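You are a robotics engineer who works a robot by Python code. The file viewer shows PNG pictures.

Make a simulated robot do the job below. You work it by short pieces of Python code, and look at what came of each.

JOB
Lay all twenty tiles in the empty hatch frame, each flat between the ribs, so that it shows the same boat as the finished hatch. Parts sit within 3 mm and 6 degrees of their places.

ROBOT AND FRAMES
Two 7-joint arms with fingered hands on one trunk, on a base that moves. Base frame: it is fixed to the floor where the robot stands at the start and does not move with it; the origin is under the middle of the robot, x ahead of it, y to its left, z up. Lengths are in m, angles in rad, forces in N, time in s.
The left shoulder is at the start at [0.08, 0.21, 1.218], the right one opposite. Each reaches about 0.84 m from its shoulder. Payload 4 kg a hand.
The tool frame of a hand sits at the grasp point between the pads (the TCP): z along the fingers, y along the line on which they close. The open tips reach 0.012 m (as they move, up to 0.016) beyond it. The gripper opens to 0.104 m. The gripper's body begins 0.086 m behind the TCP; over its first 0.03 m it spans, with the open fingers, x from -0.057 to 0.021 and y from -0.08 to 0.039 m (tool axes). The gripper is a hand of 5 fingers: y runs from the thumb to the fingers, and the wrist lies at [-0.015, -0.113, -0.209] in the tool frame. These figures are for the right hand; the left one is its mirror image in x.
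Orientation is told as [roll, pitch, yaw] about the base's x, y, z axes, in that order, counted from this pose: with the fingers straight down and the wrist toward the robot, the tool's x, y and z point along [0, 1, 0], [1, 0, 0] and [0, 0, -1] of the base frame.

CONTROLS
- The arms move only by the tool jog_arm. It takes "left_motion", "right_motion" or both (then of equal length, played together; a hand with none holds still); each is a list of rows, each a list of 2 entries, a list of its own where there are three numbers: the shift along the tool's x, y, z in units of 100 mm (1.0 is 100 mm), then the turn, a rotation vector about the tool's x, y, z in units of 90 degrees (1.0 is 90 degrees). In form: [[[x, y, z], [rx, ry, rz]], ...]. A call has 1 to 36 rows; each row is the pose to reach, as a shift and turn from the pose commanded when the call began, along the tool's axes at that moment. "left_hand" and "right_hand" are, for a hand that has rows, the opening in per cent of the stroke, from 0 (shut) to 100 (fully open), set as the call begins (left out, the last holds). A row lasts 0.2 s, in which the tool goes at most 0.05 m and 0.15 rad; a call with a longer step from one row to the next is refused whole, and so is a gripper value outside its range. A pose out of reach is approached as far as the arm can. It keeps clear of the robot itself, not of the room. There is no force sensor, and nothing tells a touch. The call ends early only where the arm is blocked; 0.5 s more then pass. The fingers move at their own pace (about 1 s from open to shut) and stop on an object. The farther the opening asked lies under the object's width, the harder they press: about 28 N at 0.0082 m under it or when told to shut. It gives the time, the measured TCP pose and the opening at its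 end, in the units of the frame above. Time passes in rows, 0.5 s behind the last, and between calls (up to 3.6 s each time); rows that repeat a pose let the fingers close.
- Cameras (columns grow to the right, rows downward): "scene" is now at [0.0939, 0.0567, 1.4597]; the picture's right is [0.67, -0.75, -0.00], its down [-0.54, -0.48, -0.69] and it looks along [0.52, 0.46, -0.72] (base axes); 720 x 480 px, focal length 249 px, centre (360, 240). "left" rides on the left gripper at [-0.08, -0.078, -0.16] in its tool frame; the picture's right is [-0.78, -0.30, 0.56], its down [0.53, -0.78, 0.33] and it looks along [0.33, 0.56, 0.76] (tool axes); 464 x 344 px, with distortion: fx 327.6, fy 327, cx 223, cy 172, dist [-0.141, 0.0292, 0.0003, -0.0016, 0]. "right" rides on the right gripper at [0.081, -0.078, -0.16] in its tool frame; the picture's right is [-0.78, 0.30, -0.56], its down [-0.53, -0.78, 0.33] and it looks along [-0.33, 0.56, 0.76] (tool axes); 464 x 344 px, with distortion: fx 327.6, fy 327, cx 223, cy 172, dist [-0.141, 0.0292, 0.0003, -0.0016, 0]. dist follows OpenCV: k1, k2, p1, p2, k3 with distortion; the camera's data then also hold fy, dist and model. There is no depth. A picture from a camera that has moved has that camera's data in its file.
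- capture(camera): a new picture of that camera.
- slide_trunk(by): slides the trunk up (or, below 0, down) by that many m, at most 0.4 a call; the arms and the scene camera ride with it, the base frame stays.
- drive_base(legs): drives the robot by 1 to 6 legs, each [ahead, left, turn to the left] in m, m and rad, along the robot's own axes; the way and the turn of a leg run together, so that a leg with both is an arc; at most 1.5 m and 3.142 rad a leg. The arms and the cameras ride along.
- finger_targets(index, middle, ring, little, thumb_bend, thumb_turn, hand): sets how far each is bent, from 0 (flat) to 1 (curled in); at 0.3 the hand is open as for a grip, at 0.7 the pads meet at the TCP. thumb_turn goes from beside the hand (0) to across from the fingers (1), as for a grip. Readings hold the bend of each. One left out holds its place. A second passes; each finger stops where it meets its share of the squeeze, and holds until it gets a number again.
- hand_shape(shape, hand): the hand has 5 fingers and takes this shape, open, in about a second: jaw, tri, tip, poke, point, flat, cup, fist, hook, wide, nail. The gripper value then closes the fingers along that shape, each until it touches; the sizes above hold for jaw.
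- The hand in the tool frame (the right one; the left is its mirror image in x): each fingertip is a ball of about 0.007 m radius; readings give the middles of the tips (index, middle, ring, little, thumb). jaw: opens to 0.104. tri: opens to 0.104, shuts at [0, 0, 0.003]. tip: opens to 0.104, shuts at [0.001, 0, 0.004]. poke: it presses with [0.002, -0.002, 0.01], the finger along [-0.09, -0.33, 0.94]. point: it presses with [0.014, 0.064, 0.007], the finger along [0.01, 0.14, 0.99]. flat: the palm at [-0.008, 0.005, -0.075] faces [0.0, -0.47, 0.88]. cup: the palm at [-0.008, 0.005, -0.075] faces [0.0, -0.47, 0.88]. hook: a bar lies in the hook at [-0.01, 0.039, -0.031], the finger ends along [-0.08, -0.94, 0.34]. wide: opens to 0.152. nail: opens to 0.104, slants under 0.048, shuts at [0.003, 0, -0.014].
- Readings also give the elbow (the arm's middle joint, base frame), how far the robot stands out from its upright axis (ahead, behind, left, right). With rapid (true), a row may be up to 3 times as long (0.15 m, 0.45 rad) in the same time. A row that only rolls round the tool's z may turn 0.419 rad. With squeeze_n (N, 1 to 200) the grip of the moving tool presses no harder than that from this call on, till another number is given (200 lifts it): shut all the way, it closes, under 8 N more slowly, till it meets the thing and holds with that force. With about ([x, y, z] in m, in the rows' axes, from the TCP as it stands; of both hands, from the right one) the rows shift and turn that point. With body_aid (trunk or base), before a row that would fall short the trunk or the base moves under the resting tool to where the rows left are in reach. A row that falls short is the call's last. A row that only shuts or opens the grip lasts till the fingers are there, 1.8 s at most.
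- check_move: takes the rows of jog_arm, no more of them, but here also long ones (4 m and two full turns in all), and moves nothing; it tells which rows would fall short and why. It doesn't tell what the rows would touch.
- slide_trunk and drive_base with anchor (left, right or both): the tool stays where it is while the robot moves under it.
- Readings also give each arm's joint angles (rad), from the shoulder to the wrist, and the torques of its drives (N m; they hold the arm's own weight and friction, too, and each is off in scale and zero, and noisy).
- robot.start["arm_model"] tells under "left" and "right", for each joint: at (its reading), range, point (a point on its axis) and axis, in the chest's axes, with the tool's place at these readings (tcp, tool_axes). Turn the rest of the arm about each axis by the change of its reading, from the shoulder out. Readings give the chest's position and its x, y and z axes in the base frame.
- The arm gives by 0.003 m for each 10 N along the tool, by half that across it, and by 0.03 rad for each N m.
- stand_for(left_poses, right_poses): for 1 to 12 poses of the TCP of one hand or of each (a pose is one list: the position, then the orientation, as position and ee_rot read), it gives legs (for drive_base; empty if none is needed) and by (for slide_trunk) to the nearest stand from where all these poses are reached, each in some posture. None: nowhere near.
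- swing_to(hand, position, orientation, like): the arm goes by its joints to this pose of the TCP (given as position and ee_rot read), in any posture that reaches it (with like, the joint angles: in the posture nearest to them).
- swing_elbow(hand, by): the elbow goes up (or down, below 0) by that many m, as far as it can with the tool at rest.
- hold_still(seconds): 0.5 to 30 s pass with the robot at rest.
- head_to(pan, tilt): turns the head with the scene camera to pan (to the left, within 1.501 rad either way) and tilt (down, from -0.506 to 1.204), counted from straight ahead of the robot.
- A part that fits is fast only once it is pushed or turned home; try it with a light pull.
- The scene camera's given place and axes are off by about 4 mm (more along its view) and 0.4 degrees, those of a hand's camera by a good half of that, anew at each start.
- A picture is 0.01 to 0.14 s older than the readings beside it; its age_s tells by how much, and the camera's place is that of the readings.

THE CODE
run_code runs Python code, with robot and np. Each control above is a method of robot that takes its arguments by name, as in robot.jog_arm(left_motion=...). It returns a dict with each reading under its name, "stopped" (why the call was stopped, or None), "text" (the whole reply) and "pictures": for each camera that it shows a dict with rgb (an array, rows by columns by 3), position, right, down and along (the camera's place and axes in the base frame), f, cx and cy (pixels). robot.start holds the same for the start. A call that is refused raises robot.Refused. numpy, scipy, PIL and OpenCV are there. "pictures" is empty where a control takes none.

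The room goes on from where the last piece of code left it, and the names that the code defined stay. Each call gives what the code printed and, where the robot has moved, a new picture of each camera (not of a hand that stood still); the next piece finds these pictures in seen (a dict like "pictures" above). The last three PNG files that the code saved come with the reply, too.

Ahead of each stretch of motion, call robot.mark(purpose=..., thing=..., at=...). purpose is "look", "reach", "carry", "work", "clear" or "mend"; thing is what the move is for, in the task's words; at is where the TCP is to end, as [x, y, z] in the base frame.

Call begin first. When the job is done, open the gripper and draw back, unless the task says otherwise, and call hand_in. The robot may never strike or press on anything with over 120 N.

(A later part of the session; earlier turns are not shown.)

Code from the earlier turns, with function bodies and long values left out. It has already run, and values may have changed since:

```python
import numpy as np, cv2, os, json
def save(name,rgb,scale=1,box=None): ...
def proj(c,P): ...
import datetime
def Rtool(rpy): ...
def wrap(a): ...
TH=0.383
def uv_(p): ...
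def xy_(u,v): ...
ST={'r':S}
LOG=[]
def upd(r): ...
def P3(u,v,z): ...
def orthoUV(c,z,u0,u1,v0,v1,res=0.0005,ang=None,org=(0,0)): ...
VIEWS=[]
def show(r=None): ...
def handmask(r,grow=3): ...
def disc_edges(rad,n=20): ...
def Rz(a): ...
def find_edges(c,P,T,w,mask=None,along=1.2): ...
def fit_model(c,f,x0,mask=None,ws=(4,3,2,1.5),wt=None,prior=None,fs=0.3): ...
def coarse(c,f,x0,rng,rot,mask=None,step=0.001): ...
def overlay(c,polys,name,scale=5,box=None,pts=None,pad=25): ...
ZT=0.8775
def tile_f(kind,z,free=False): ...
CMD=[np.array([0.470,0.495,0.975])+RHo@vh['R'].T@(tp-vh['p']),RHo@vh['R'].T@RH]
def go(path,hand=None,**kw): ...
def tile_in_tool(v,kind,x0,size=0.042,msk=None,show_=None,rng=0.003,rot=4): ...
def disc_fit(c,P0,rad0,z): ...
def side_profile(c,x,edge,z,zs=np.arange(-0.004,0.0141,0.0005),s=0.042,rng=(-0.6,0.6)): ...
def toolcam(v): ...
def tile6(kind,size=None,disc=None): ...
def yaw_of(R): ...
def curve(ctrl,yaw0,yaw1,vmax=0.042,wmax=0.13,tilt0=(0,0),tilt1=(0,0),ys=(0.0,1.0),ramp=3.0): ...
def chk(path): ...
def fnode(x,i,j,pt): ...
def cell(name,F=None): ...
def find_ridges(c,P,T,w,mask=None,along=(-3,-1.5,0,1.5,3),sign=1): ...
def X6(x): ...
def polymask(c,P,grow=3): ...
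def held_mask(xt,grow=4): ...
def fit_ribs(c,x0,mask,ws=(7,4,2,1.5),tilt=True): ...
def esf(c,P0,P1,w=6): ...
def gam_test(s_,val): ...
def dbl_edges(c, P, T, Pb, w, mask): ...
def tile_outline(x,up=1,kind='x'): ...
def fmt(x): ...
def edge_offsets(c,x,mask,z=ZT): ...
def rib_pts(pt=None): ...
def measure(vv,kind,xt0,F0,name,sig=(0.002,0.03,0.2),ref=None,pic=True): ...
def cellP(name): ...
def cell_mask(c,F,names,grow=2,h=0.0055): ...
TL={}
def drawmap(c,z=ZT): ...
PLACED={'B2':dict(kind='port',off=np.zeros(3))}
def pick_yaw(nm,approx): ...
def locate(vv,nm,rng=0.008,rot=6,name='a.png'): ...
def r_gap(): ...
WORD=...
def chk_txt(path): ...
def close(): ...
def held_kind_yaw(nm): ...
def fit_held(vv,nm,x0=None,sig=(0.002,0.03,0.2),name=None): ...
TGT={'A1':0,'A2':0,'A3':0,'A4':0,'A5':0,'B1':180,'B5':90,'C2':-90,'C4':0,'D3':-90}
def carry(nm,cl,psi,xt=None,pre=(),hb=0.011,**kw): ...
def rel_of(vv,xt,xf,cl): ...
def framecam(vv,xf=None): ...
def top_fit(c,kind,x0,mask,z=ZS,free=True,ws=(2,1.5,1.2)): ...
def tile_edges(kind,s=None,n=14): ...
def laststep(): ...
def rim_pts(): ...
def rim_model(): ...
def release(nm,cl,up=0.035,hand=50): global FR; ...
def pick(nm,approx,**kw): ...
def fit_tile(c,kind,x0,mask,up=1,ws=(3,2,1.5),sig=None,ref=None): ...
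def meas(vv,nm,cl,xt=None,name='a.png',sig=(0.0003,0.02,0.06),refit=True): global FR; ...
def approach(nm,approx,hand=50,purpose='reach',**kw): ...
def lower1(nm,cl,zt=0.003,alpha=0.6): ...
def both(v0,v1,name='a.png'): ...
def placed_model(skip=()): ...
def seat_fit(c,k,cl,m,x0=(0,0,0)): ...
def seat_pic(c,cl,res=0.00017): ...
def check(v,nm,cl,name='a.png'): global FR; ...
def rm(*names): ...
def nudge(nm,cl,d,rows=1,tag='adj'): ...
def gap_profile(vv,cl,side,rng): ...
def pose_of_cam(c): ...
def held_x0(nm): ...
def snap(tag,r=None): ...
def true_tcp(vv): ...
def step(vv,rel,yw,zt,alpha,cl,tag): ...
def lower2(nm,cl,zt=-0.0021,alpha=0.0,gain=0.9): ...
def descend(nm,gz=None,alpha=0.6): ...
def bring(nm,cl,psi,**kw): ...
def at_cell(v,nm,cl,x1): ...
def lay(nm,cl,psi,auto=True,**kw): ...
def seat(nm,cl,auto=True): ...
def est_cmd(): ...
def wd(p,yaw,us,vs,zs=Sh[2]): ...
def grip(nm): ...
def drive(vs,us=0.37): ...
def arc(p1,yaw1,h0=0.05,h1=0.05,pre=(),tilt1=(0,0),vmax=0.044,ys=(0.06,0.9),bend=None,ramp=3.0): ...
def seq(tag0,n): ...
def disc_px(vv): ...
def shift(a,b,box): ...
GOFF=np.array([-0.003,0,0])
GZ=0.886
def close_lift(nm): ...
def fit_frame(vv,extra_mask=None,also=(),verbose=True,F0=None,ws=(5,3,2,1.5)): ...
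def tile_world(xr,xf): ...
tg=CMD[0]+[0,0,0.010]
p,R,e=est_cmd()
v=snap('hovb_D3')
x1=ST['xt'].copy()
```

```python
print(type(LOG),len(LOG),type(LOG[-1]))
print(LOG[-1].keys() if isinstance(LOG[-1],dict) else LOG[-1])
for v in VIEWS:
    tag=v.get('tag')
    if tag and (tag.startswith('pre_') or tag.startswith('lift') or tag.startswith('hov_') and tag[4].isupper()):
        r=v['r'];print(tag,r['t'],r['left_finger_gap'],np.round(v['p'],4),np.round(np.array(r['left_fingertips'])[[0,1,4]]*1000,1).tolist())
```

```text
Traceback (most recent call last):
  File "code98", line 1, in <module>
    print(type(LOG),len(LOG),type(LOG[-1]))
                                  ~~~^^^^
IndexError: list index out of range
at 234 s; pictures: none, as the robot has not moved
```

```python
print(VIEWS[-1].keys())
for v in VIEWS:
    tag=v.get('tag')
    if tag and (tag.startswith('pre_') or tag.startswith('lift') or tag.startswith('hov_') and tag[4].isupper()):
        r=v['r'];ft=(np.array(r['left_fingertips'])[[0,1,4]])
        print(tag,r['t'],r['left_finger_gap'],np.round(v['p'],4),np.round(ft*1000,1).tolist())
```

```text
dict_keys(['tag', 'c', 'p', 'R', 'p_read', 'r', 'stand', 'xf'])
lift1 22.2 0.0288 [0.512  0.4544 0.9197] [[-8.8, 19.6, 4.3], [7.7, 22.5, 4.2], [-0.5, -21.4, 3.4]]
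pre_v12 39.1 0.0519 [0.5655 0.561  0.8855] [[-8.7, 32.8, 4.7], [9.1, 32.8, 4.3], [0.0, -33.6, 2.3]]
lift_v12 41.5 0.0318 [0.5634 0.5621 0.9149] [[-9.0, 20.4, 2.6], [8.5, 20.7, 3.5], [0.4, -21.9, 1.8]]
hov_A1 45.6 0.0315 [0.3401 1.1182 0.9   ] [[-9.0, 20.4, 2.6], [8.5, 20.7, 3.5], [0.4, -21.9, 1.8]]
pre_w10 54.8 0.0518 [0.6041 0.4902 0.884 ] [[-8.0, 32.4, 4.0], [9.2, 32.7, 3.9], [-0.2, -34.4, 2.9]]
hov_C1 61.4 0.0 [0.2533 1.0857 0.9005] [[-8.5, 3.1, 4.4], [9.5, 3.4, 3.0], [0.4, -5.4, 1.9]]
pre_w10 66.8 0.0509 [0.6031 0.4941 0.8844] [[-9.2, 33.8, 4.0], [8.4, 33.5, 3.4], [0.5, -33.0, 2.9]]
lift_w10 69.6 0.0279 [0.6023 0.494  0.906 ] [[-9.9, 17.5, 5.0], [7.7, 20.7, 3.2], [0.2, -23.9, 2.9]]
hov_C1 73.8 0.0279 [0.2545 1.0872 0.9046] [[-8.9, 15.8, 3.8], [7.7, 20.7, 3.2], [0.2, -23.9, 2.9]]
pre_w1 82.6 0.0523 [0.6947 0.6044 0.8843] [[-9.6, 33.2, 4.1], [7.3, 33.4, 3.3], [0.8, -34.1, 3.3]]
lift_w1 85.6 0.0304 [0.694  0.6055 0.9045] [[-8.6, 19.9, 3.5], [8.2, 22.9, 4.1], [0.3, -21.2, 1.9]]
hov_D2 89.4 0.0303 [0.2197 1.0287 0.9032] [[-8.6, 19.9, 3.5], [8.2, 22.9, 4.1], [0.3, -21.2, 1.9]]
pre_v11 100.6 0.0518 [0.5837 0.4002 0.884 ] [[-8.4, 33.1, 3.7], [7.6, 33.1, 3.2], [0.5, -34.6, 2.6]]
lift_v11 103.3 0.0281 [0.5837 0.3996 0.9057] [[-8.9, 18.4, 3.4], [8.6, 21.9, 3.0], [0.1, -22.4, 3.1]]
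hov_A2 107.5 0.0281 [0.3528 1.0742 0.9014] [[-8.9, 18.4, 3.4], [8.6, 21.9, 3.0], [0.1, -22.4, 3.1]]
pre_p19 118.5 0.0518 [0.4371 0.4032 0.8861] [[-9.1, 32.7, 3.4], [8.9, 32.7, 3.8], [-0.4, -33.4, 3.3]]
lift_p19 121.1 0.0298 [0.4351 0.404  0.9054] [[-8.5, 19.8, 4.3], [9.2, 21.7, 4.2], [1.0, -21.7, 1.7]]
hov_B3 125.2 0.0298 [0.323  1.0132 0.9016] [[-8.5, 19.8, 4.3], [9.2, 21.7, 4.2], [1.0, -21.7, 1.7]]
pre_r18 135.0 0.0516 [0.4414 0.3391 0.8851] [[-9.2, 32.9, 4.3], [8.4, 32.3, 4.6], [-0.3, -34.4, 3.0]]
lift_r18 138.2 0.0311 [0.4436 0.3383 0.9065] [[-9.0, 20.1, 2.8], [7.6, 22.8, 3.9], [-0.7, -21.6, 1.7]]
hov_C2 143.7 0.031 [0.2622 1.0415 0.9031] [[-9.0, 20.1, 2.8], [7.6, 22.8, 3.9], [-0.7, -21.6, 1.7]]
pre_p17 155.2 0.0519 [0.4959 0.261  0.8846] [[-9.7, 33.1, 4.1], [8.9, 32.9, 4.7], [0.2, -33.9, 2.6]]
lift_p17 158.3 0.0289 [0.4969 0.2629 0.9062] [[-8.4, 20.8, 3.9], [8.8, 22.8, 4.3], [-0.2, -21.5, 3.6]]
hov_B4 163.3 0.0287 [0.337  0.9651 0.9051] [[-8.4, 20.8, 3.9], [8.8, 22.8, 4.3], [-0.2, -21.5, 3.6]]
pre_w15 173.6 0.0522 [0.5683 0.2201 0.8855] [[-7.9, 32.9, 4.5], [8.7, 32.5, 3.2], [0.4, -34.9, 2.6]]
lift_w15 176.5 0.0318 [0.569  0.2189 0.9041] [[-8.4, 18.4, 3.3], [9.5, 22.1, 3.0], [0.8, -22.0, 1.7]]
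hov_D4 181.6 0.0317 [0.2528 0.9374 0.9012] [[-8.4, 18.4, 3.3], [9.5, 22.1, 3.0], [0.8, -22.0, 1.7]]
pre_r4 195.1 0.0517 [0.8418 0.2232 0.8871] [[-8.3, 32.8, 3.9], [8.4, 32.8, 3.7], [0.2, -34.6, 2.9]]
lift_r4 198.1 0.0268 [0.8405 0.2223 0.9039] [[-7.8, 18.8, 4.5], [8.6, 21.0, 4.0], [1.3, -21.5, 3.5]]
pre_r4 209.5 0.0508 [0.5372 0.5209 0.8859] [[-8.6, 33.1, 4.4], [8.3, 33.4, 3.4], [0.0, -33.6, 3.1]]
lift_r4 213.2 0.0312 [0.5351 0.5222 0.9009] [[-9.0, 18.3, 3.4], [8.9, 20.9, 3.5], [0.2, -23.4, 1.5]]
hov_D3 217.1 0.0094 [0.2416 0.9841 0.9018] [[-8.7, 9.0, 3.6], [8.9, 10.0, 4.1], [0.4, -14.2, 2.9]]
pre_r4c 219.7 0.051 [0.295  0.9171 0.8892] [[-9.0, 32.5, 3.6], [8.8, 32.7, 3.6], [-0.1, -33.9, 2.8]]
lift_r4c 223.0 0.0305 [0.2976 0.9147 0.9037] [[-8.1, 19.6, 4.6], [9.3, 22.5, 3.8], [0.0, -21.5, 2.0]]
hov_D3 224.7 0.0303 [0.2347 0.9839 0.9021] [[-8.1, 19.6, 4.6], [9.3, 22.5, 3.8], [0.0, -21.5, 2.0]]
at 234 s; pictures: none, as the robot has not moved
```

```python
GZ=0.8852;GOFF=np.array([-0.004,0,0.])
def close_lift(nm):
    p0,R_=CMD[0].copy(),CMD[1].copy()
    r=go([(p0,R_)],hand=0,squeeze_n=6);g0=r_gap()
    if not 0.0255<g0<0.042: print('odd gap');return False
    robot.mark(purpose='carry',thing=WORD[TL[nm]['kind']],at=(p0+[0,0,0.016]).tolist())
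    dz=(0.0006,0.0013,0.002,0.0028,0.0037,0.005,0.0075,0.0115,0.016) if g0>0.034 else (0.0007,0.0016,0.0028,0.005,0.0095,0.016) if g0>0.0318 else (0.001,0.003,0.008,0.016)
    r=go([(p0+[0,0,d],R_) for d in dz]);print('gap',g0,'->',r_gap(),np.array(r['left_fingertips'])[[0,1,4]].tolist())
    if r_gap()<0.024: print('tile lost');return False
    v=snap('lift_'+nm);ST['xt'],it=fit_held(v,nm,sig=(0.0003,0.02,0.06),name='a.png');return True
for nm,ap in (('or',-48),('pu',-32)):
    t=TL[nm];y=pick_yaw(nm,ap);R=Rtool([0,0,y]);p=np.r_[t['x'][:2],0.907]-R@GOFF;mid=uv_((CMD[0]+p)/2)[0]
    print(nm,np.degrees(y),np.degrees(y-TH),'k',int(round(float(wrap(t['x'][2]-y))/(np.pi/2)))%4)
    for b in (None,0.62,0.52):
        path=arc(p,y,bend=None if b is None else P3(b,mid[1],0.96),h0=0.035,h1=0.06)
        print(b,len(path),chk_txt(path+[(p-[0,0,0.023],R)]))
save('s.png',seen['scene']['rgb'] if 'scene' in seen else robot.capture(camera='scene')['pictures']['scene']['rgb'])
```

```text
or -25.77140064352855 -47.71568419703908 k 1
None 26 every row is in reach
0.62 26 every row is in reach
0.52 26 left hand would fall short: row 18, 19, 20, 21, 22, 23, 24, 25, 26, 27 (row 18: the arm would meet the robot's
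pu -9.711818430381502 -31.656101983892032 k 0
None 21 every row is in reach
0.62 22 every row is in reach
0.52 22 every row is in reach
at 234 s; pictures: scene, s.png
```

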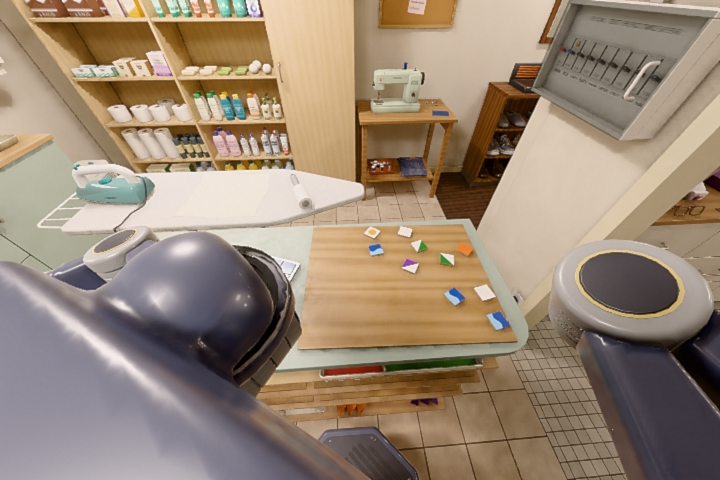

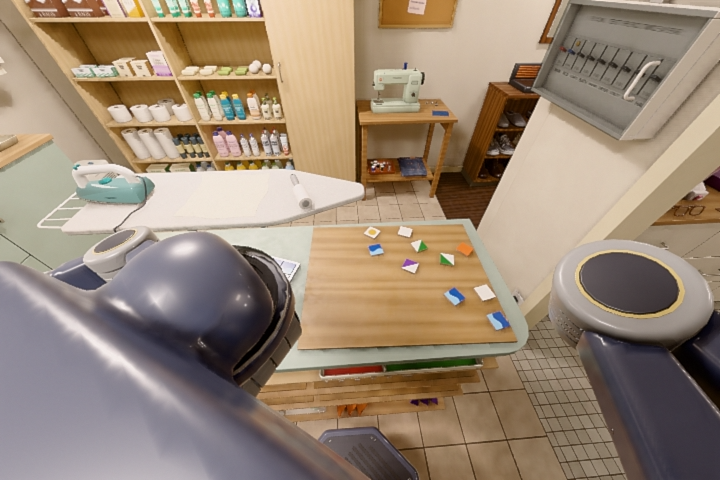

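```python
REM=['or','pu','v14','v16','g7','w3','w13','g6','sun','v8']
for nm in REM:
    t=TL[nm];out=[]
    for v in VIEWS:
        if v.get('stand')!=2: continue
        c=v['c'];Pw=np.r_[t['x'][:2],ZT];d=Pw-np.array(c['position'])
        if d@np.array(c['along'])<0.75*np.linalg.norm(d): continue
        px=proj(c,Pw[None])[0]
        if not(35<px[0]<430 and 35<px[1]<310): continue
        m=handmask(v['r'],1)
        try:
            x=coarse(c,tile_f(t['kind'],ZT),t['x'],0.008,6,m)
            x6,inf=fit_tile(c,t['kind'],np.array([x[0],x[1],x[2],ZT,0,0]),m,up=1,ws=(2.5,1.5,1.2),sig=(1e-5,1e-4,1e-4))
        except Exception as e:
            continue
        if inf['n']>40 and inf['rms']<0.5: print(nm,v['tag'],np.round(px),round(np.linalg.norm(d),2),np.round((x6[:2]-t['x'][:2])*1000,1),round(np.degrees(x6[2]-t['x'][2]),1),inf['rms'],inf['n'])
```

```text
at 234 s; pictures: none, as the robot has not moved
```

```python
cS=robot.capture(camera='scene')['pictures']['scene']
o=orthoUV(cS,ZT,0.48,0.98,-0.26,0.22,0.0006).copy()
for nm in REM:
    t=TL[nm];P=np.array([[1,1],[1,-1],[-1,-1],[-1,1]])*0.0212@Rz(t['x'][2])[:2,:2].T+t['x'][:2];U=uv_(P)
    pts=np.c_[(0.22-U[:,1])/0.0006,(0.98-U[:,0])/0.0006].round().astype(np.int32)
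    cv2.polylines(o,[pts],True,(255,0,255),1);cv2.putText(o,nm,tuple(int(a) for a in pts.mean(0)+[40,0]),0,0.5,(0,0,0),1)
save('s.png',o)
print([(v['tag'],v.get('stand')) for v in VIEWS[-30:]])
```

```text
[('inB4', 0), ('afterB4', 0), ('hov_w15', 0), ('pre_w15', 0), ('lift_w15', 0), ('hov_D4', 0), ('lowD4', 0), ('inD4', 0), ('afterD4', 0), ('hov_r4', 1), ('pre_r4', 1), ('lift_r4', 1), ('hov_r4', 2), ('pre_r4', 2), ('lift_r4', 2), ('hov_D3', 2), ('dropped_r4', 2), ('hov_r4c', 2), ('pre_r4c', 2), ('grip_r4c', 2), ('lift_r4c', 2), ('hov_D3', 2), ('lowD3', 2), ('inD3', 2), ('adjD3', 2), ('adjD3', 2), ('hovb_D3', 2), ('lowD3', 2), ('inD3', 2), ('afterD3', 2)]
at 234 s; pictures: s.png
```

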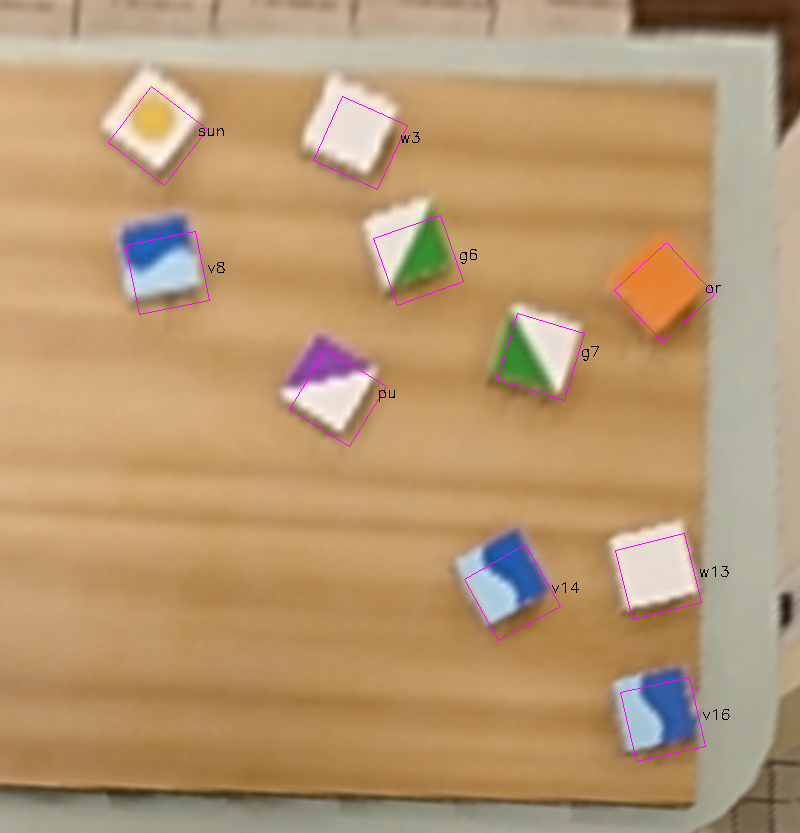

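```python
D={}
for nm in REM:
    t=TL[nm];x0=t['x'].copy();x0[:2]+=xy_(0.006,0.003)
    m=np.zeros(cS['rgb'].shape[:2],bool)
    try:
        x=coarse(cS,tile_f(t['kind'],ZT),x0,0.006,4,None)
        x,inf=fit_model(cS,tile_f(t['kind'],ZT),x,None,ws=(1.5,1.2))
        D[nm]=x[:2]-t['x'][:2];print(nm,np.round(uv_(D[nm])[0]*1000,1),round(np.degrees(x[2]-t['x'][2]),1),round(inf['rms'],2))
    except Exception as e: print(nm,'ERR',repr(e))
```

```text
or [5.2 4.3] 1.8 0.24
pu [9.1 5. ] 0.1 0.31
v14 [9.2 5.9] -0.8 0.21
v16 [6.1 5. ] -0.8 0.25
g7 [5.1 2.3] -0.5 0.38
w3 [10.9  6.8] -0.1 0.32
w13 [6.4 3.2] -0.3 0.33
g6 [9.6 6.1] -2.0 0.3
sun [10.3  3.4] 1.2 0.31
v8 [9.3 4.2] -0.9 0.34
at 234 s; pictures: none, as the robot has not moved
```

```python
for nm in ('or','v16','g7','w13'):
    TL[nm]['x'][:2]+=0.9*(D[nm]-xy_(0.0095,0.005))
ok=pick('or',-48);print(ok)
```

```text
t 240.4 err mm [ 0.6 -1.9 -0.9] mrad [-3.  0. -3.] gap 0.0516 q [-0.33  1.44  2.01  0.59 -1.57 -0.61 -0.47]
or at [0.8095 0.1327] shift mm [-0.3 -0.5] deg -0.4 rms 0.19 69 [-0.01, 0.0, -0.07, -0.06, None, None, 'size', np.float64(42.56)]
t 241.2 err mm [1.9 1.2 0.5] mrad [-3.  3. -3.] gap 0.0516 q [-0.3   1.39  2.    0.53 -1.55 -0.59 -0.47]
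tile in tool [-5.5 -0.   8.7] dyaw 0.0 0.22
t 242.5 err mm [2.2 0.1 1.8] mrad [-5. -1. -2.] gap 0.0306 q [-0.3   1.39  2.    0.53 -1.55 -0.59 -0.47]
t 243.8 err mm [-1.4 -0.4  0.6] mrad [-3.  0. -4.] gap 0.0279 q [-0.32  1.44  2.03  0.58 -1.58 -0.6  -0.49]
gap 0.0306 -> 0.0279 [[-0.0087, 0.0171, 0.0044], [0.0096, 0.0208, 0.0023], [0.0009, -0.0232, 0.0027]]
held xyz [-3.81 -4.24 11.25] yaw,tx,ty [2.78 0.17 0.06] 0.21 52 [0.0, -0.03, -0.19, 0.05, None, None, 'size', np.float64(42.46)]
True
at 244 s; pictures: scene, left, a.png
```

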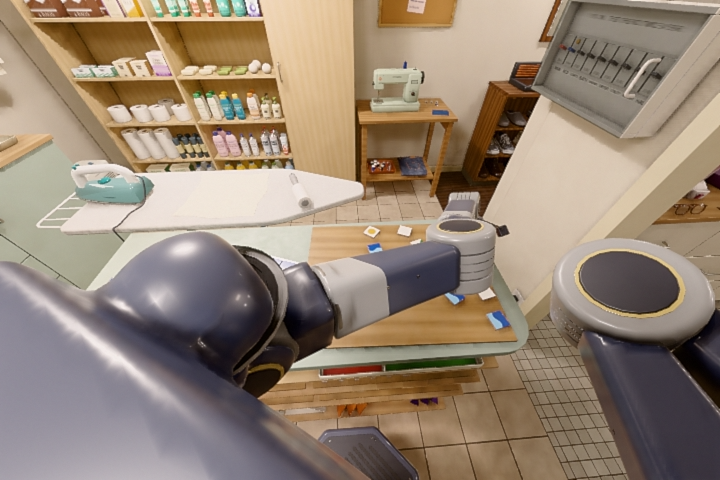

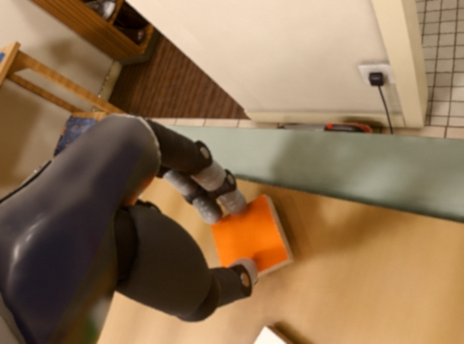

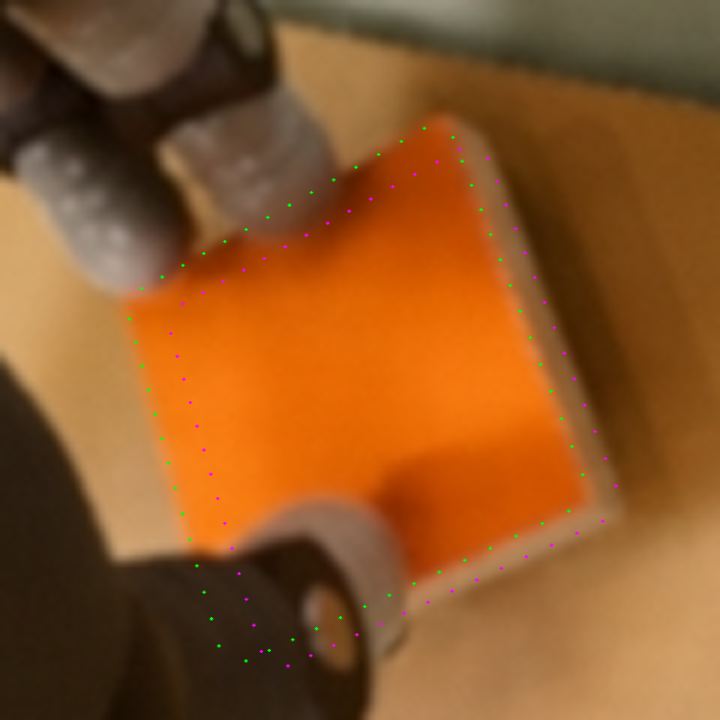

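```python
MID=dict(h0=0.032,h1=0.055,ramp=4.0,vmax=0.042)
ok=lay('or','C3',0,**MID);print(ok)
```

```text
t 250.7 err mm [-1.1  0.4 -0.5] mrad [1. 6. 3.] gap 0.0279 q [ 1.75  1.19  1.29  0.69 -0.47 -1.51 -1.7 ]
held xyz [-3.4  -4.19 11.2 ] yaw,tx,ty [3.69 0.26 1.41] 0.33 51 [0.04, -0.17, -0.36, 0.08, None, None, 'size', np.float64(42.43)]
frame xyz [ 298.48 1002.1   871.33] yaw,tx,ty [18.04 -0.02 -0.26] 0.24 [48, 101, 125]
bottom centre rel. C3 [-0.73  0.57 12.96] yaw -0.27 normal lean deg [ 0.8 -1.2]
t 252.1 err mm [-0.3 -0.6  0.7] mrad [ 3. -3.  1.] gap 0.0279 q [ 1.75  1.18  1.29  0.68 -0.46 -1.49 -1.71]
frame xyz [ 298.34 1003.28  871.1 ] yaw,tx,ty [18.01  0.   -0.17] 0.23 [41, 98, 116]
bottom centre rel. C3 [ 0.33 -1.01  3.84] yaw -0.28 normal lean deg [ 0.3 -1.2]
step cmd [ 0.7 -0.5 -9.1] done [ 0.9 -1.6 -9.1] err before [-0.1  0.1  1.5]
t 253.0 err mm [-1.1  0.3  0.8] mrad [ 1. -4.  1.] gap 0.0279 q [ 1.77  1.17  1.29  0.65 -0.46 -1.48 -1.71]
frame xyz [ 299.96 1002.82  871.61] yaw,tx,ty [17.98 -0.   -0.26] 0.23 [41, 99, 112]
bottom centre rel. C3 [-0.33  0.2  -2.42] yaw -0.28 normal lean deg [ 0.3 -1.1]
step cmd [-0.3  0.9 -5.9] done [-0.7  1.2 -6.3] err before [ 0.1 -0.9  1.5]
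t 255.1 err mm [-0.3  2.7  1.2] mrad [ 3. -3.  1.] gap 0.0517 q [ 1.74  1.22  1.3   0.71 -0.49 -1.55 -1.69]
frame xyz [ 298.9  1003.18  869.91] yaw,tx,ty [18.03 -0.05 -0.11] 0.22 [41, 103, 152]
C3 lies at [-0.   -0.57] mm -0.08 deg; rms 0.4 [0.19, 0.55, 0.4, 0.09, None, None]
True
at 255 s; pictures: scene, left, b.png, a.png
```

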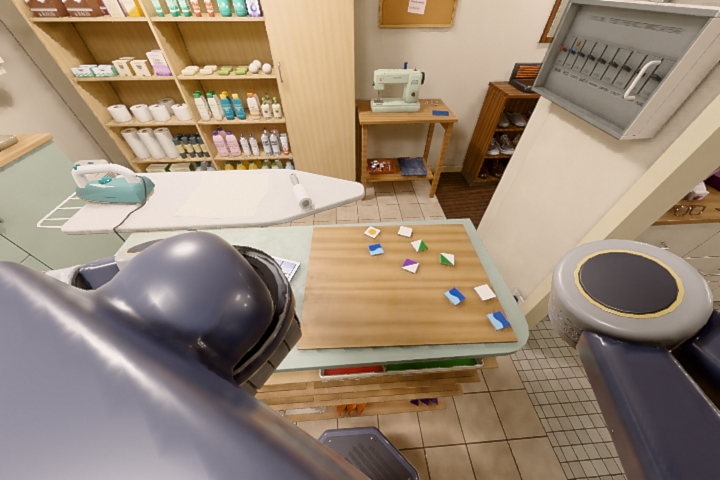

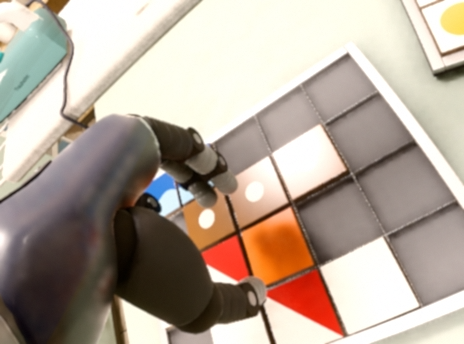

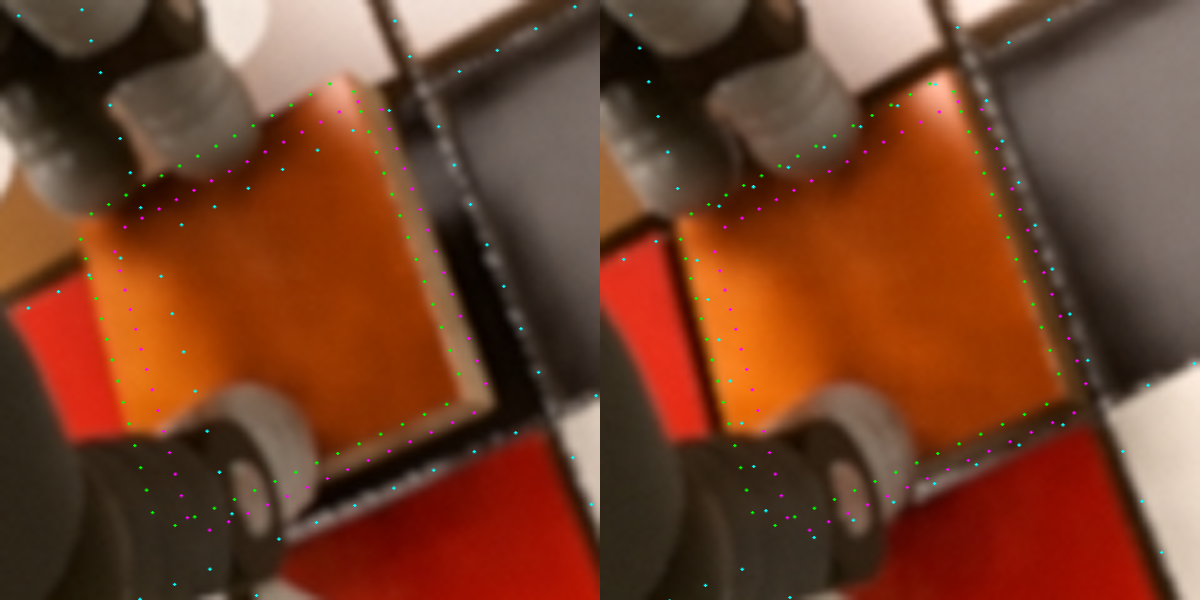

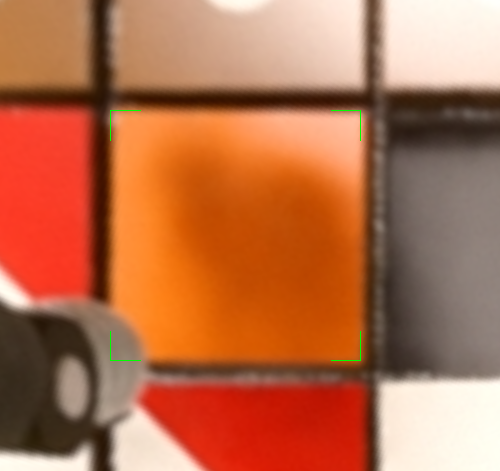

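```python
ok=pick('pu',-32);print(ok,TL['pu'].get('k'))
```

```text
t 260.4 err mm [ 0.7 -0.4 -0.7] mrad [-2.  1.  3.] gap 0.0517 q [-0.75  1.27  1.8   1.6  -0.75 -0.9  -0.9 ]
pu at [0.6815 0.2946] shift mm [0.1 1.1] deg 0.1 rms 0.39 80 [0.03, -0.33, -0.1, -0.07, -0.72, None, 'size', np.float64(42.74)]
t 261.3 err mm [-1.2  0.7  1.5] mrad [ 1.  4. -2.] gap 0.0517 q [-0.74  1.24  1.83  1.57 -0.7  -0.87 -0.93]
tile in tool [-4.3  0.6  9.1] dyaw 0.4 0.43
t 262.8 err mm [-1.   0.4  3.3] mrad [-2.  2. -0.] gap 0.0279 q [-0.74  1.24  1.83  1.57 -0.7  -0.87 -0.93]
t 264.1 err mm [-0.9 -0.6  0.3] mrad [ 1.  4. -2.] gap 0.0279 q [-0.74  1.26  1.8   1.6  -0.74 -0.9  -0.92]
gap 0.0279 -> 0.0279 [[-0.0088, 0.0195, 0.0041], [0.0073, 0.0222, 0.0042], [0.0015, -0.0217, 0.0032]]
held xyz [-4.24 -2.92 11.25] yaw,tx,ty [0.8  0.33 0.32] 0.45 61 [-0.02, 0.12, -0.02, -0.08, 0.98, None, 'size', np.float64(42.8)]
True 0
at 264 s; pictures: scene, left, a.png
```

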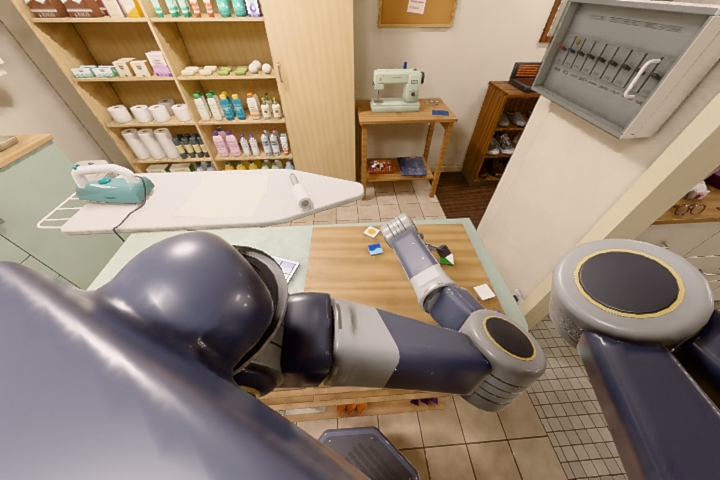

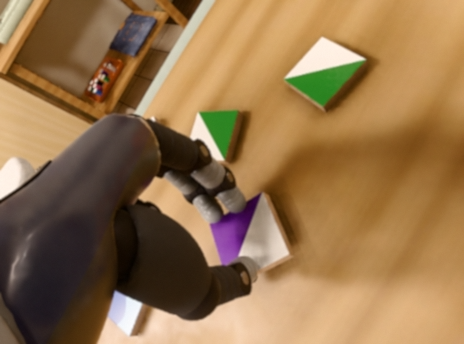

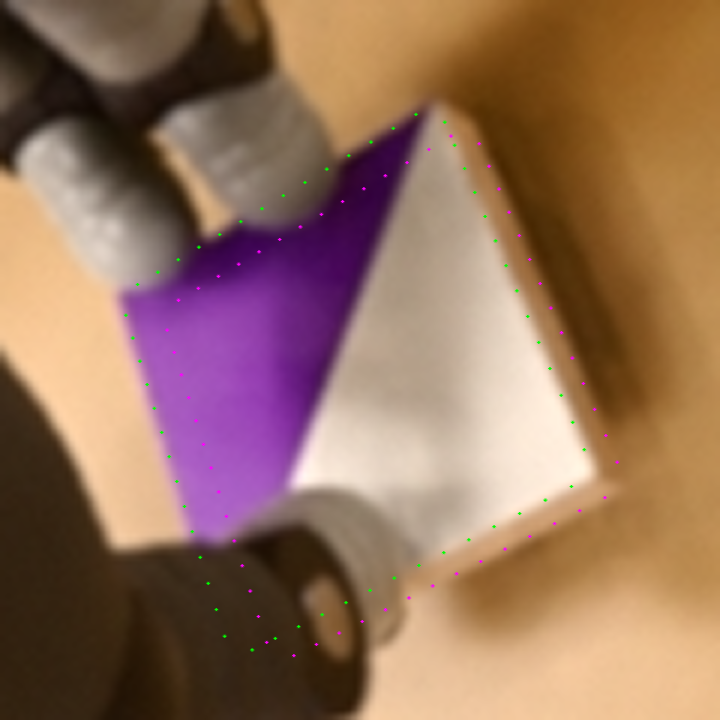

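```python
ok=lay('pu','C4',0,**MID);print(ok)
```

```text
t 269.0 err mm [-3.5  2.   1.6] mrad [ 0. -1. -2.] gap 0.0279 q [ 1.61  1.1   1.27  0.95 -0.38 -1.65 -1.75]
held xyz [-4.28 -2.43 11.21] yaw,tx,ty [0.42 0.23 2.12] 0.45 60 [-0.05, 0.22, -0.01, 0.01, 0.97, None, 'size', np.float64(42.77)]
frame xyz [ 300.35 1001.5   870.92] yaw,tx,ty [ 1.805e+01  1.000e-02 -1.600e-01] 0.2 [35, 99, 67]
bottom centre rel. C4 [-1.54  2.61 11.72] yaw 0.26 normal lean deg [ 0.4 -1.5]
look first
False
at 269 s; pictures: scene, left, b.png
```

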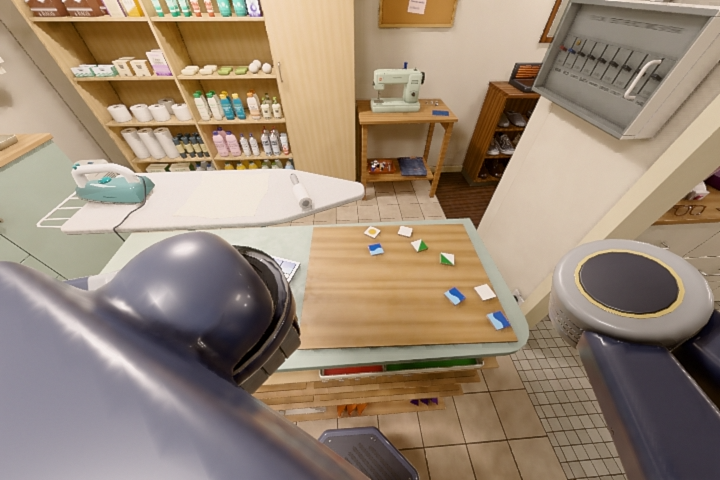

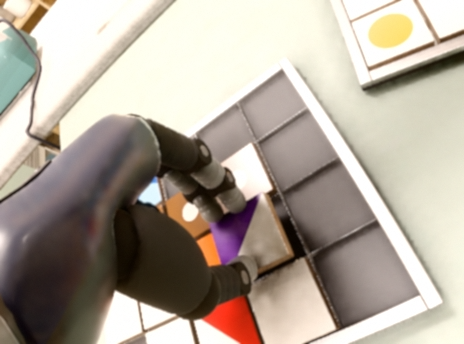

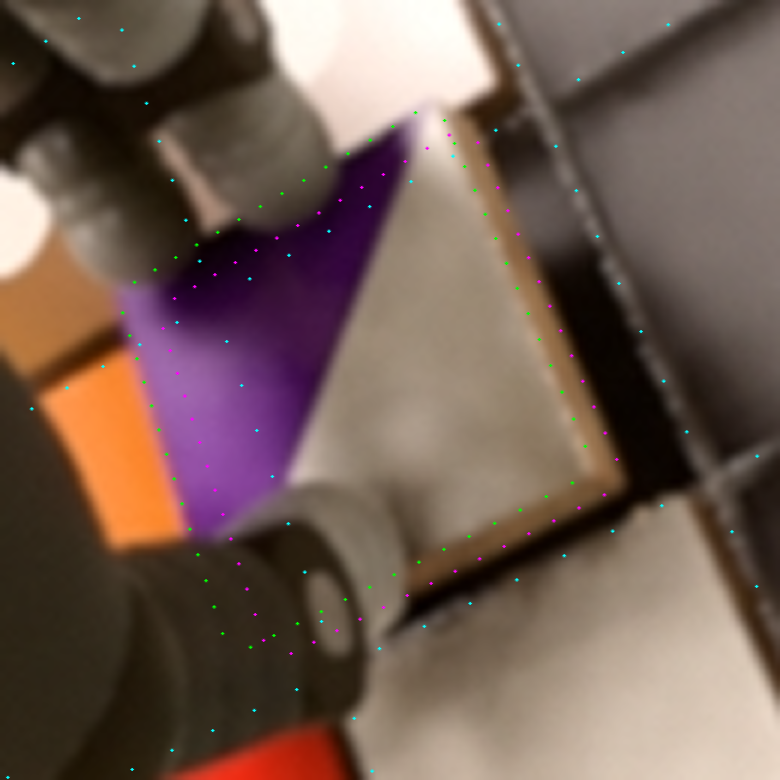

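```python
ok=seat('pu','C4');print(ok)
```

```text
t 270.4 err mm [-0.8  1.1 -0.9] mrad [ 2. -3. -4.] gap 0.0279 q [ 1.6   1.08  1.27  0.95 -0.37 -1.63 -1.76]
frame xyz [ 299.4  1001.87  870.74] yaw,tx,ty [18.08  0.03 -0.14] 0.17 [28, 95, 58]
bottom centre rel. C4 [ 0.88 -0.01  2.47] yaw 0.22 normal lean deg [ 0.3 -1.6]
step cmd [ 0.4 -1.6 -7.5] done [ 2.4 -2.6 -9.2] err before [-1.9  1.7  1.9]
t 271.1 err mm [0.7 0.3 1.3] mrad [ 2. -3. -2.] gap 0.0279 q [ 1.6   1.07  1.28  0.95 -0.36 -1.62 -1.76]
frame xyz [ 298.54 1002.45  871.09] yaw,tx,ty [18.02 -0.08 -0.15] 0.18 [28, 94, 59]
bottom centre rel. C4 [ 0.72 -0.75 -0.7 ] yaw 0.25 normal lean deg [ 0.3 -1.6]
step cmd [-0.8  0.  -4.6] done [-0.1 -0.8 -3.2] err before [0.1 0.6 0.2]
look before letting go
False
at 271 s; pictures: scene, left, b.png
```

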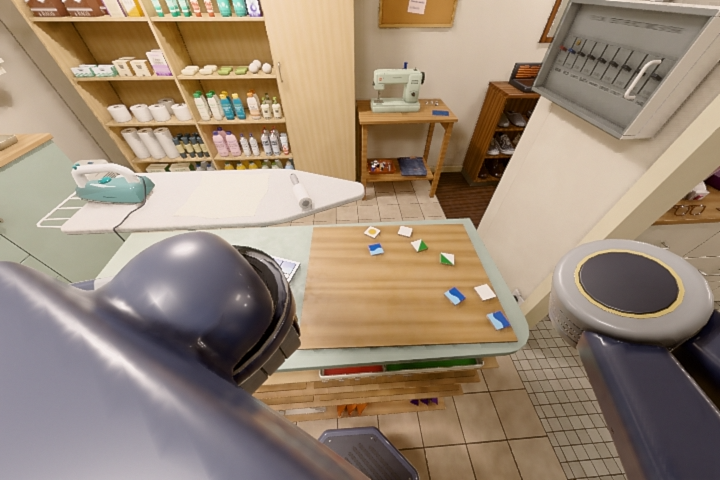

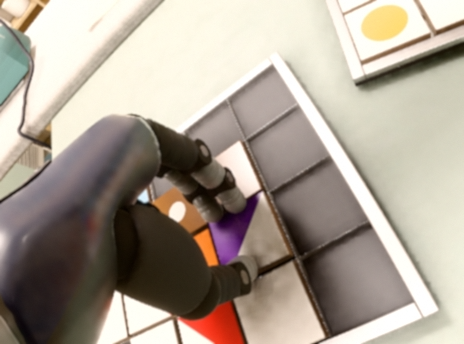

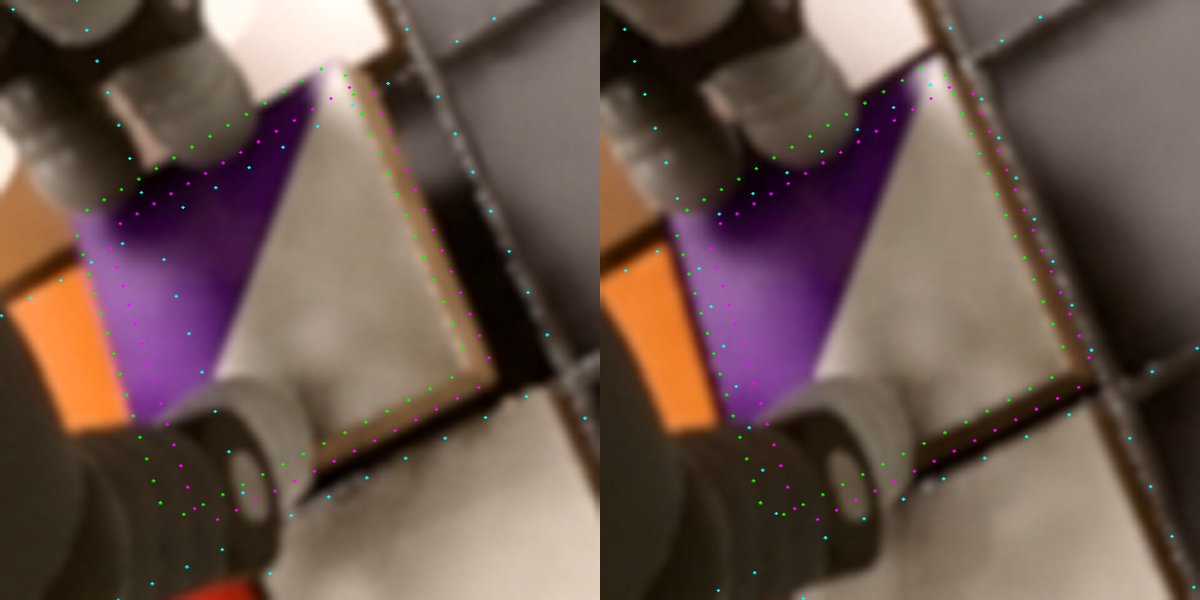

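```python
def finish(nm,cl,d=None):
    rel=ST['rel'];d=[-0.7*rel[0],-0.7*rel[1],-0.0021-rel[2]] if d is None else d
    nudge(nm,cl,d,rows=1)
    if np.abs(ST['rel'][:2]).max()>0.0012 or ST['rel'][2]>-0.0009 or abs(ST['yw'])>0.025: print('look before letting go');return False
    release(nm,cl);return True
ok=finish('pu','C4');print(ok)
```

```text
t 271.8 err mm [-1.3 -0.2  0.1] mrad [ 2. -3. -2.] gap 0.0279 q [ 1.6   1.07  1.28  0.94 -0.36 -1.62 -1.76]
frame xyz [ 298.05 1002.82  870.33] yaw,tx,ty [ 1.81e+01  1.00e-02 -1.30e-01] 0.2 [28, 97, 58]
bottom centre rel. C4 [-0.57 -0.28 -3.21] yaw 0.28 normal lean deg [ 0.3 -1.6]
step cmd [-0.5  0.5 -1.4] done [-1.3  0.5 -2.5] err before [0.2 0.  1.6]
t 273.8 err mm [-0.7 -0.1 -0.7] mrad [ 2. -3. -2.] gap 0.0518 q [ 1.58  1.13  1.27  1.   -0.4  -1.69 -1.75]
frame xyz [ 299.71 1002.96  870.63] yaw,tx,ty [ 1.792e+01  1.000e-02 -2.000e-01] 0.2 [28, 99, 101]
C4 lies at [ 0.15 -0.4 ] mm -0.63 deg; rms 0.28 [0.04, 0.24, 0.27, 0.34, -0.26, None]
True
at 274 s; pictures: scene, left, a.png
```

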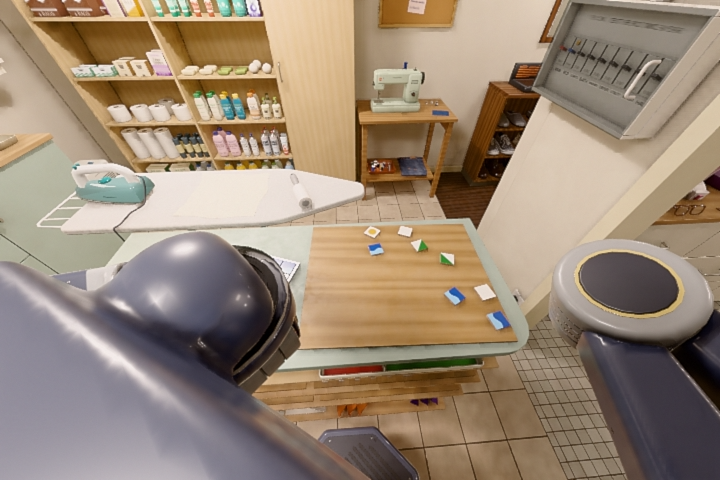

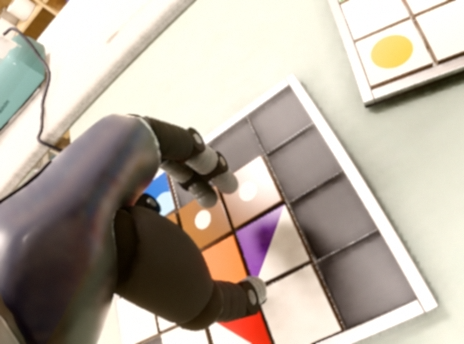

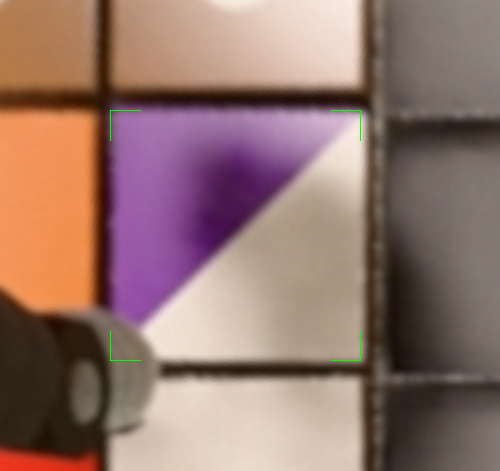

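```python
ok=pick('v14',-61);print(ok,TL['v14'].get('k'))
```

```text
t 279.6 err mm [ 0.1 -3.4  1.5] mrad [2. 4. 6.] gap 0.0518 q [ 0.3   0.5  -0.66  1.57  0.22 -1.33  0.16]
v14 at [0.6126 0.1535] shift mm [0.7 0.7] deg -0.4 rms 0.3 66 [0.03, -0.05, -0.19, 0.16, None, None, 'size', np.float64(42.41)]
t 281.4 err mm [-0.2  0.1  2.3] mrad [1. 3. 4.] gap 0.0518 q [ 0.31  0.47 -0.66  1.54  0.23 -1.26  0.11]
tile in tool [-4.2 -0.4  9.5] dyaw 0.3 0.34
t 282.9 err mm [ 0.1 -0.7  4.5] mrad [1. 2. 4.] gap 0.0249 q [ 0.31  0.47 -0.66  1.54  0.23 -1.26  0.11]
odd gap
False 0
at 283 s; pictures: scene, left, a.png
```

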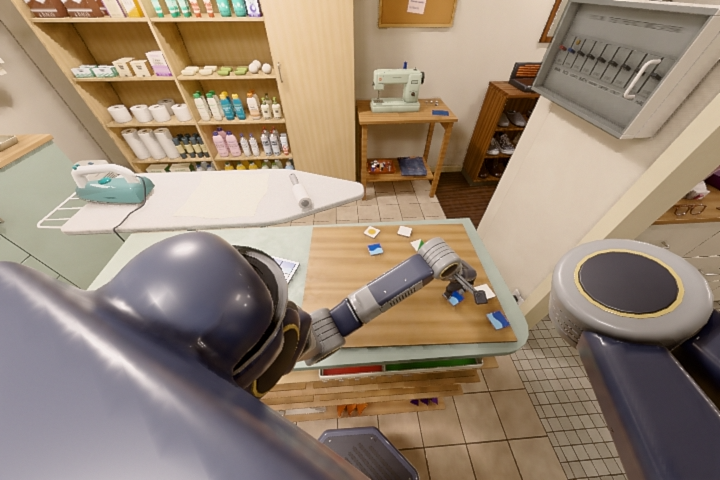

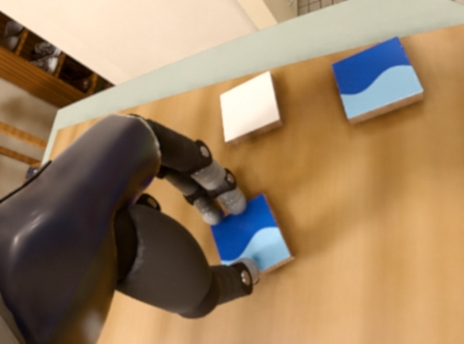

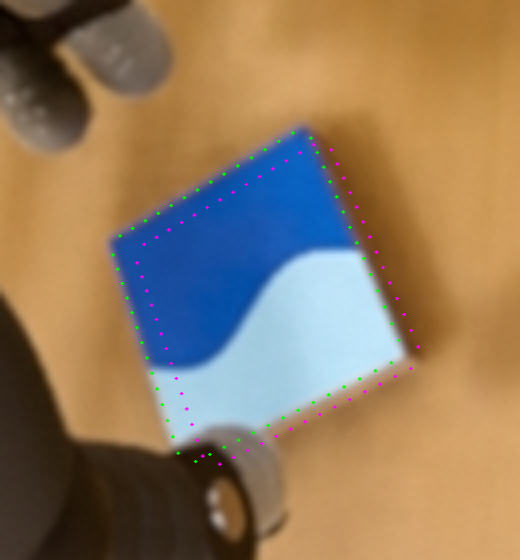

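```python
v=snap('grip_v14');r=v['r'];print(r['left_fingertips'],r.get('left_elbow'),[ (k,r[k]) for k in r if 'elbow' in k])
x,it=fit_held(v,'v14',sig=(0.002,0.02,0.06),name='a.png')
x,inf=fit_tile(v['c'],'wave',[*TL['v14']['seen'],ZT,0,0],handmask(v['r'],0),up=1,ws=(3,1.5,1.2),sig=(1e-5,1e-4,1e-4))
print(np.round((x[:2]-TL['v14']['seen'][:2])*1000,1),np.degrees(x[2]-TL['v14']['seen'][2]),inf,np.round(v['R'].T@(x[[0,1,3]]-v['p'])*1000,1),v['p'],v['p_read'],CMD[0])
```

```text
[[-0.009, 0.0181, 0.0035], [0.0081, 0.0211, 0.0038], [0.0246, -0.0077, -0.0558], [0.0365, -0.0081, -0.0619], [0.0002, -0.0231, 0.0036]] [0.3457, 0.4436, 0.9817] [('left_elbow', [0.3457, 0.4436, 0.9817]), ('right_elbow', [0.3479, 0.1133, 1.2975])]
held xyz [-4.16 -4.38 11.37] yaw,tx,ty [-0.66 -0.66 -1.02] 0.26 53 [0.11, -0.15, 0.05, -0.28, None, None, 'size', np.float64(42.58)]
[0.2 0.4] 0.8521640441871969 {'rms': 0.21, 'n': 39, 'per': [0.1, -0.1, None, 0.03, None, None, 'size', np.float64(42.19)]} [-4.2  0.5 11.3] [0.61502501 0.15738996 0.88880365] [0.6154 0.1568 0.889 ] [0.61525246 0.157455   0.88448941]
at 283 s; pictures: a.png
```

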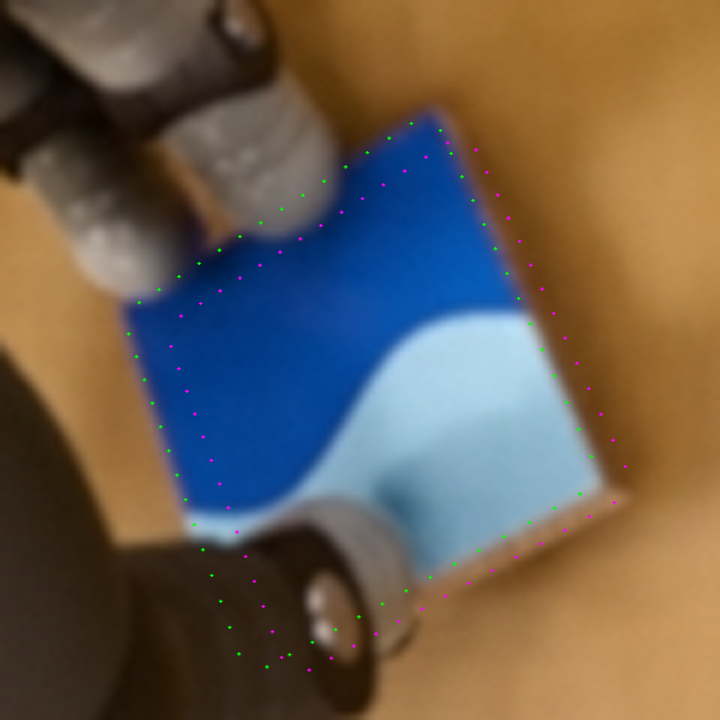

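```python
p0,R_=CMD[0].copy(),CMD[1].copy()
robot.mark(purpose='carry',thing=WORD['wave'],at=(p0+[0,0,0.018]).tolist())
r=go([(p0+[0,0,d],R_) for d in (0.002,0.004,0.006,0.010,0.018)]);print(r_gap(),np.array(r['left_fingertips'])[[0,1,4]].tolist())
v=snap('lift_v14');ST['xt'],it=fit_held(v,'v14',sig=(0.0003,0.02,0.06),name='a.png')
```

```text
t 284.3 err mm [-0.2 -1.5  1.2] mrad [2. 5. 1.] gap 0.0261 q [ 0.3   0.49 -0.65  1.57  0.24 -1.31  0.12]
0.0261 [[-0.009, 0.0181, 0.0035], [0.0093, 0.021, 0.0047], [0.0011, -0.0233, 0.0031]]
held xyz [-3.52 -4.38 11.31] yaw,tx,ty [ 0.33 -0.1  -0.28] 0.2 52 [0.06, -0.12, 0.02, -0.1, None, None, 'size', np.float64(42.42)]
at 284 s; pictures: scene, left, a.png
```

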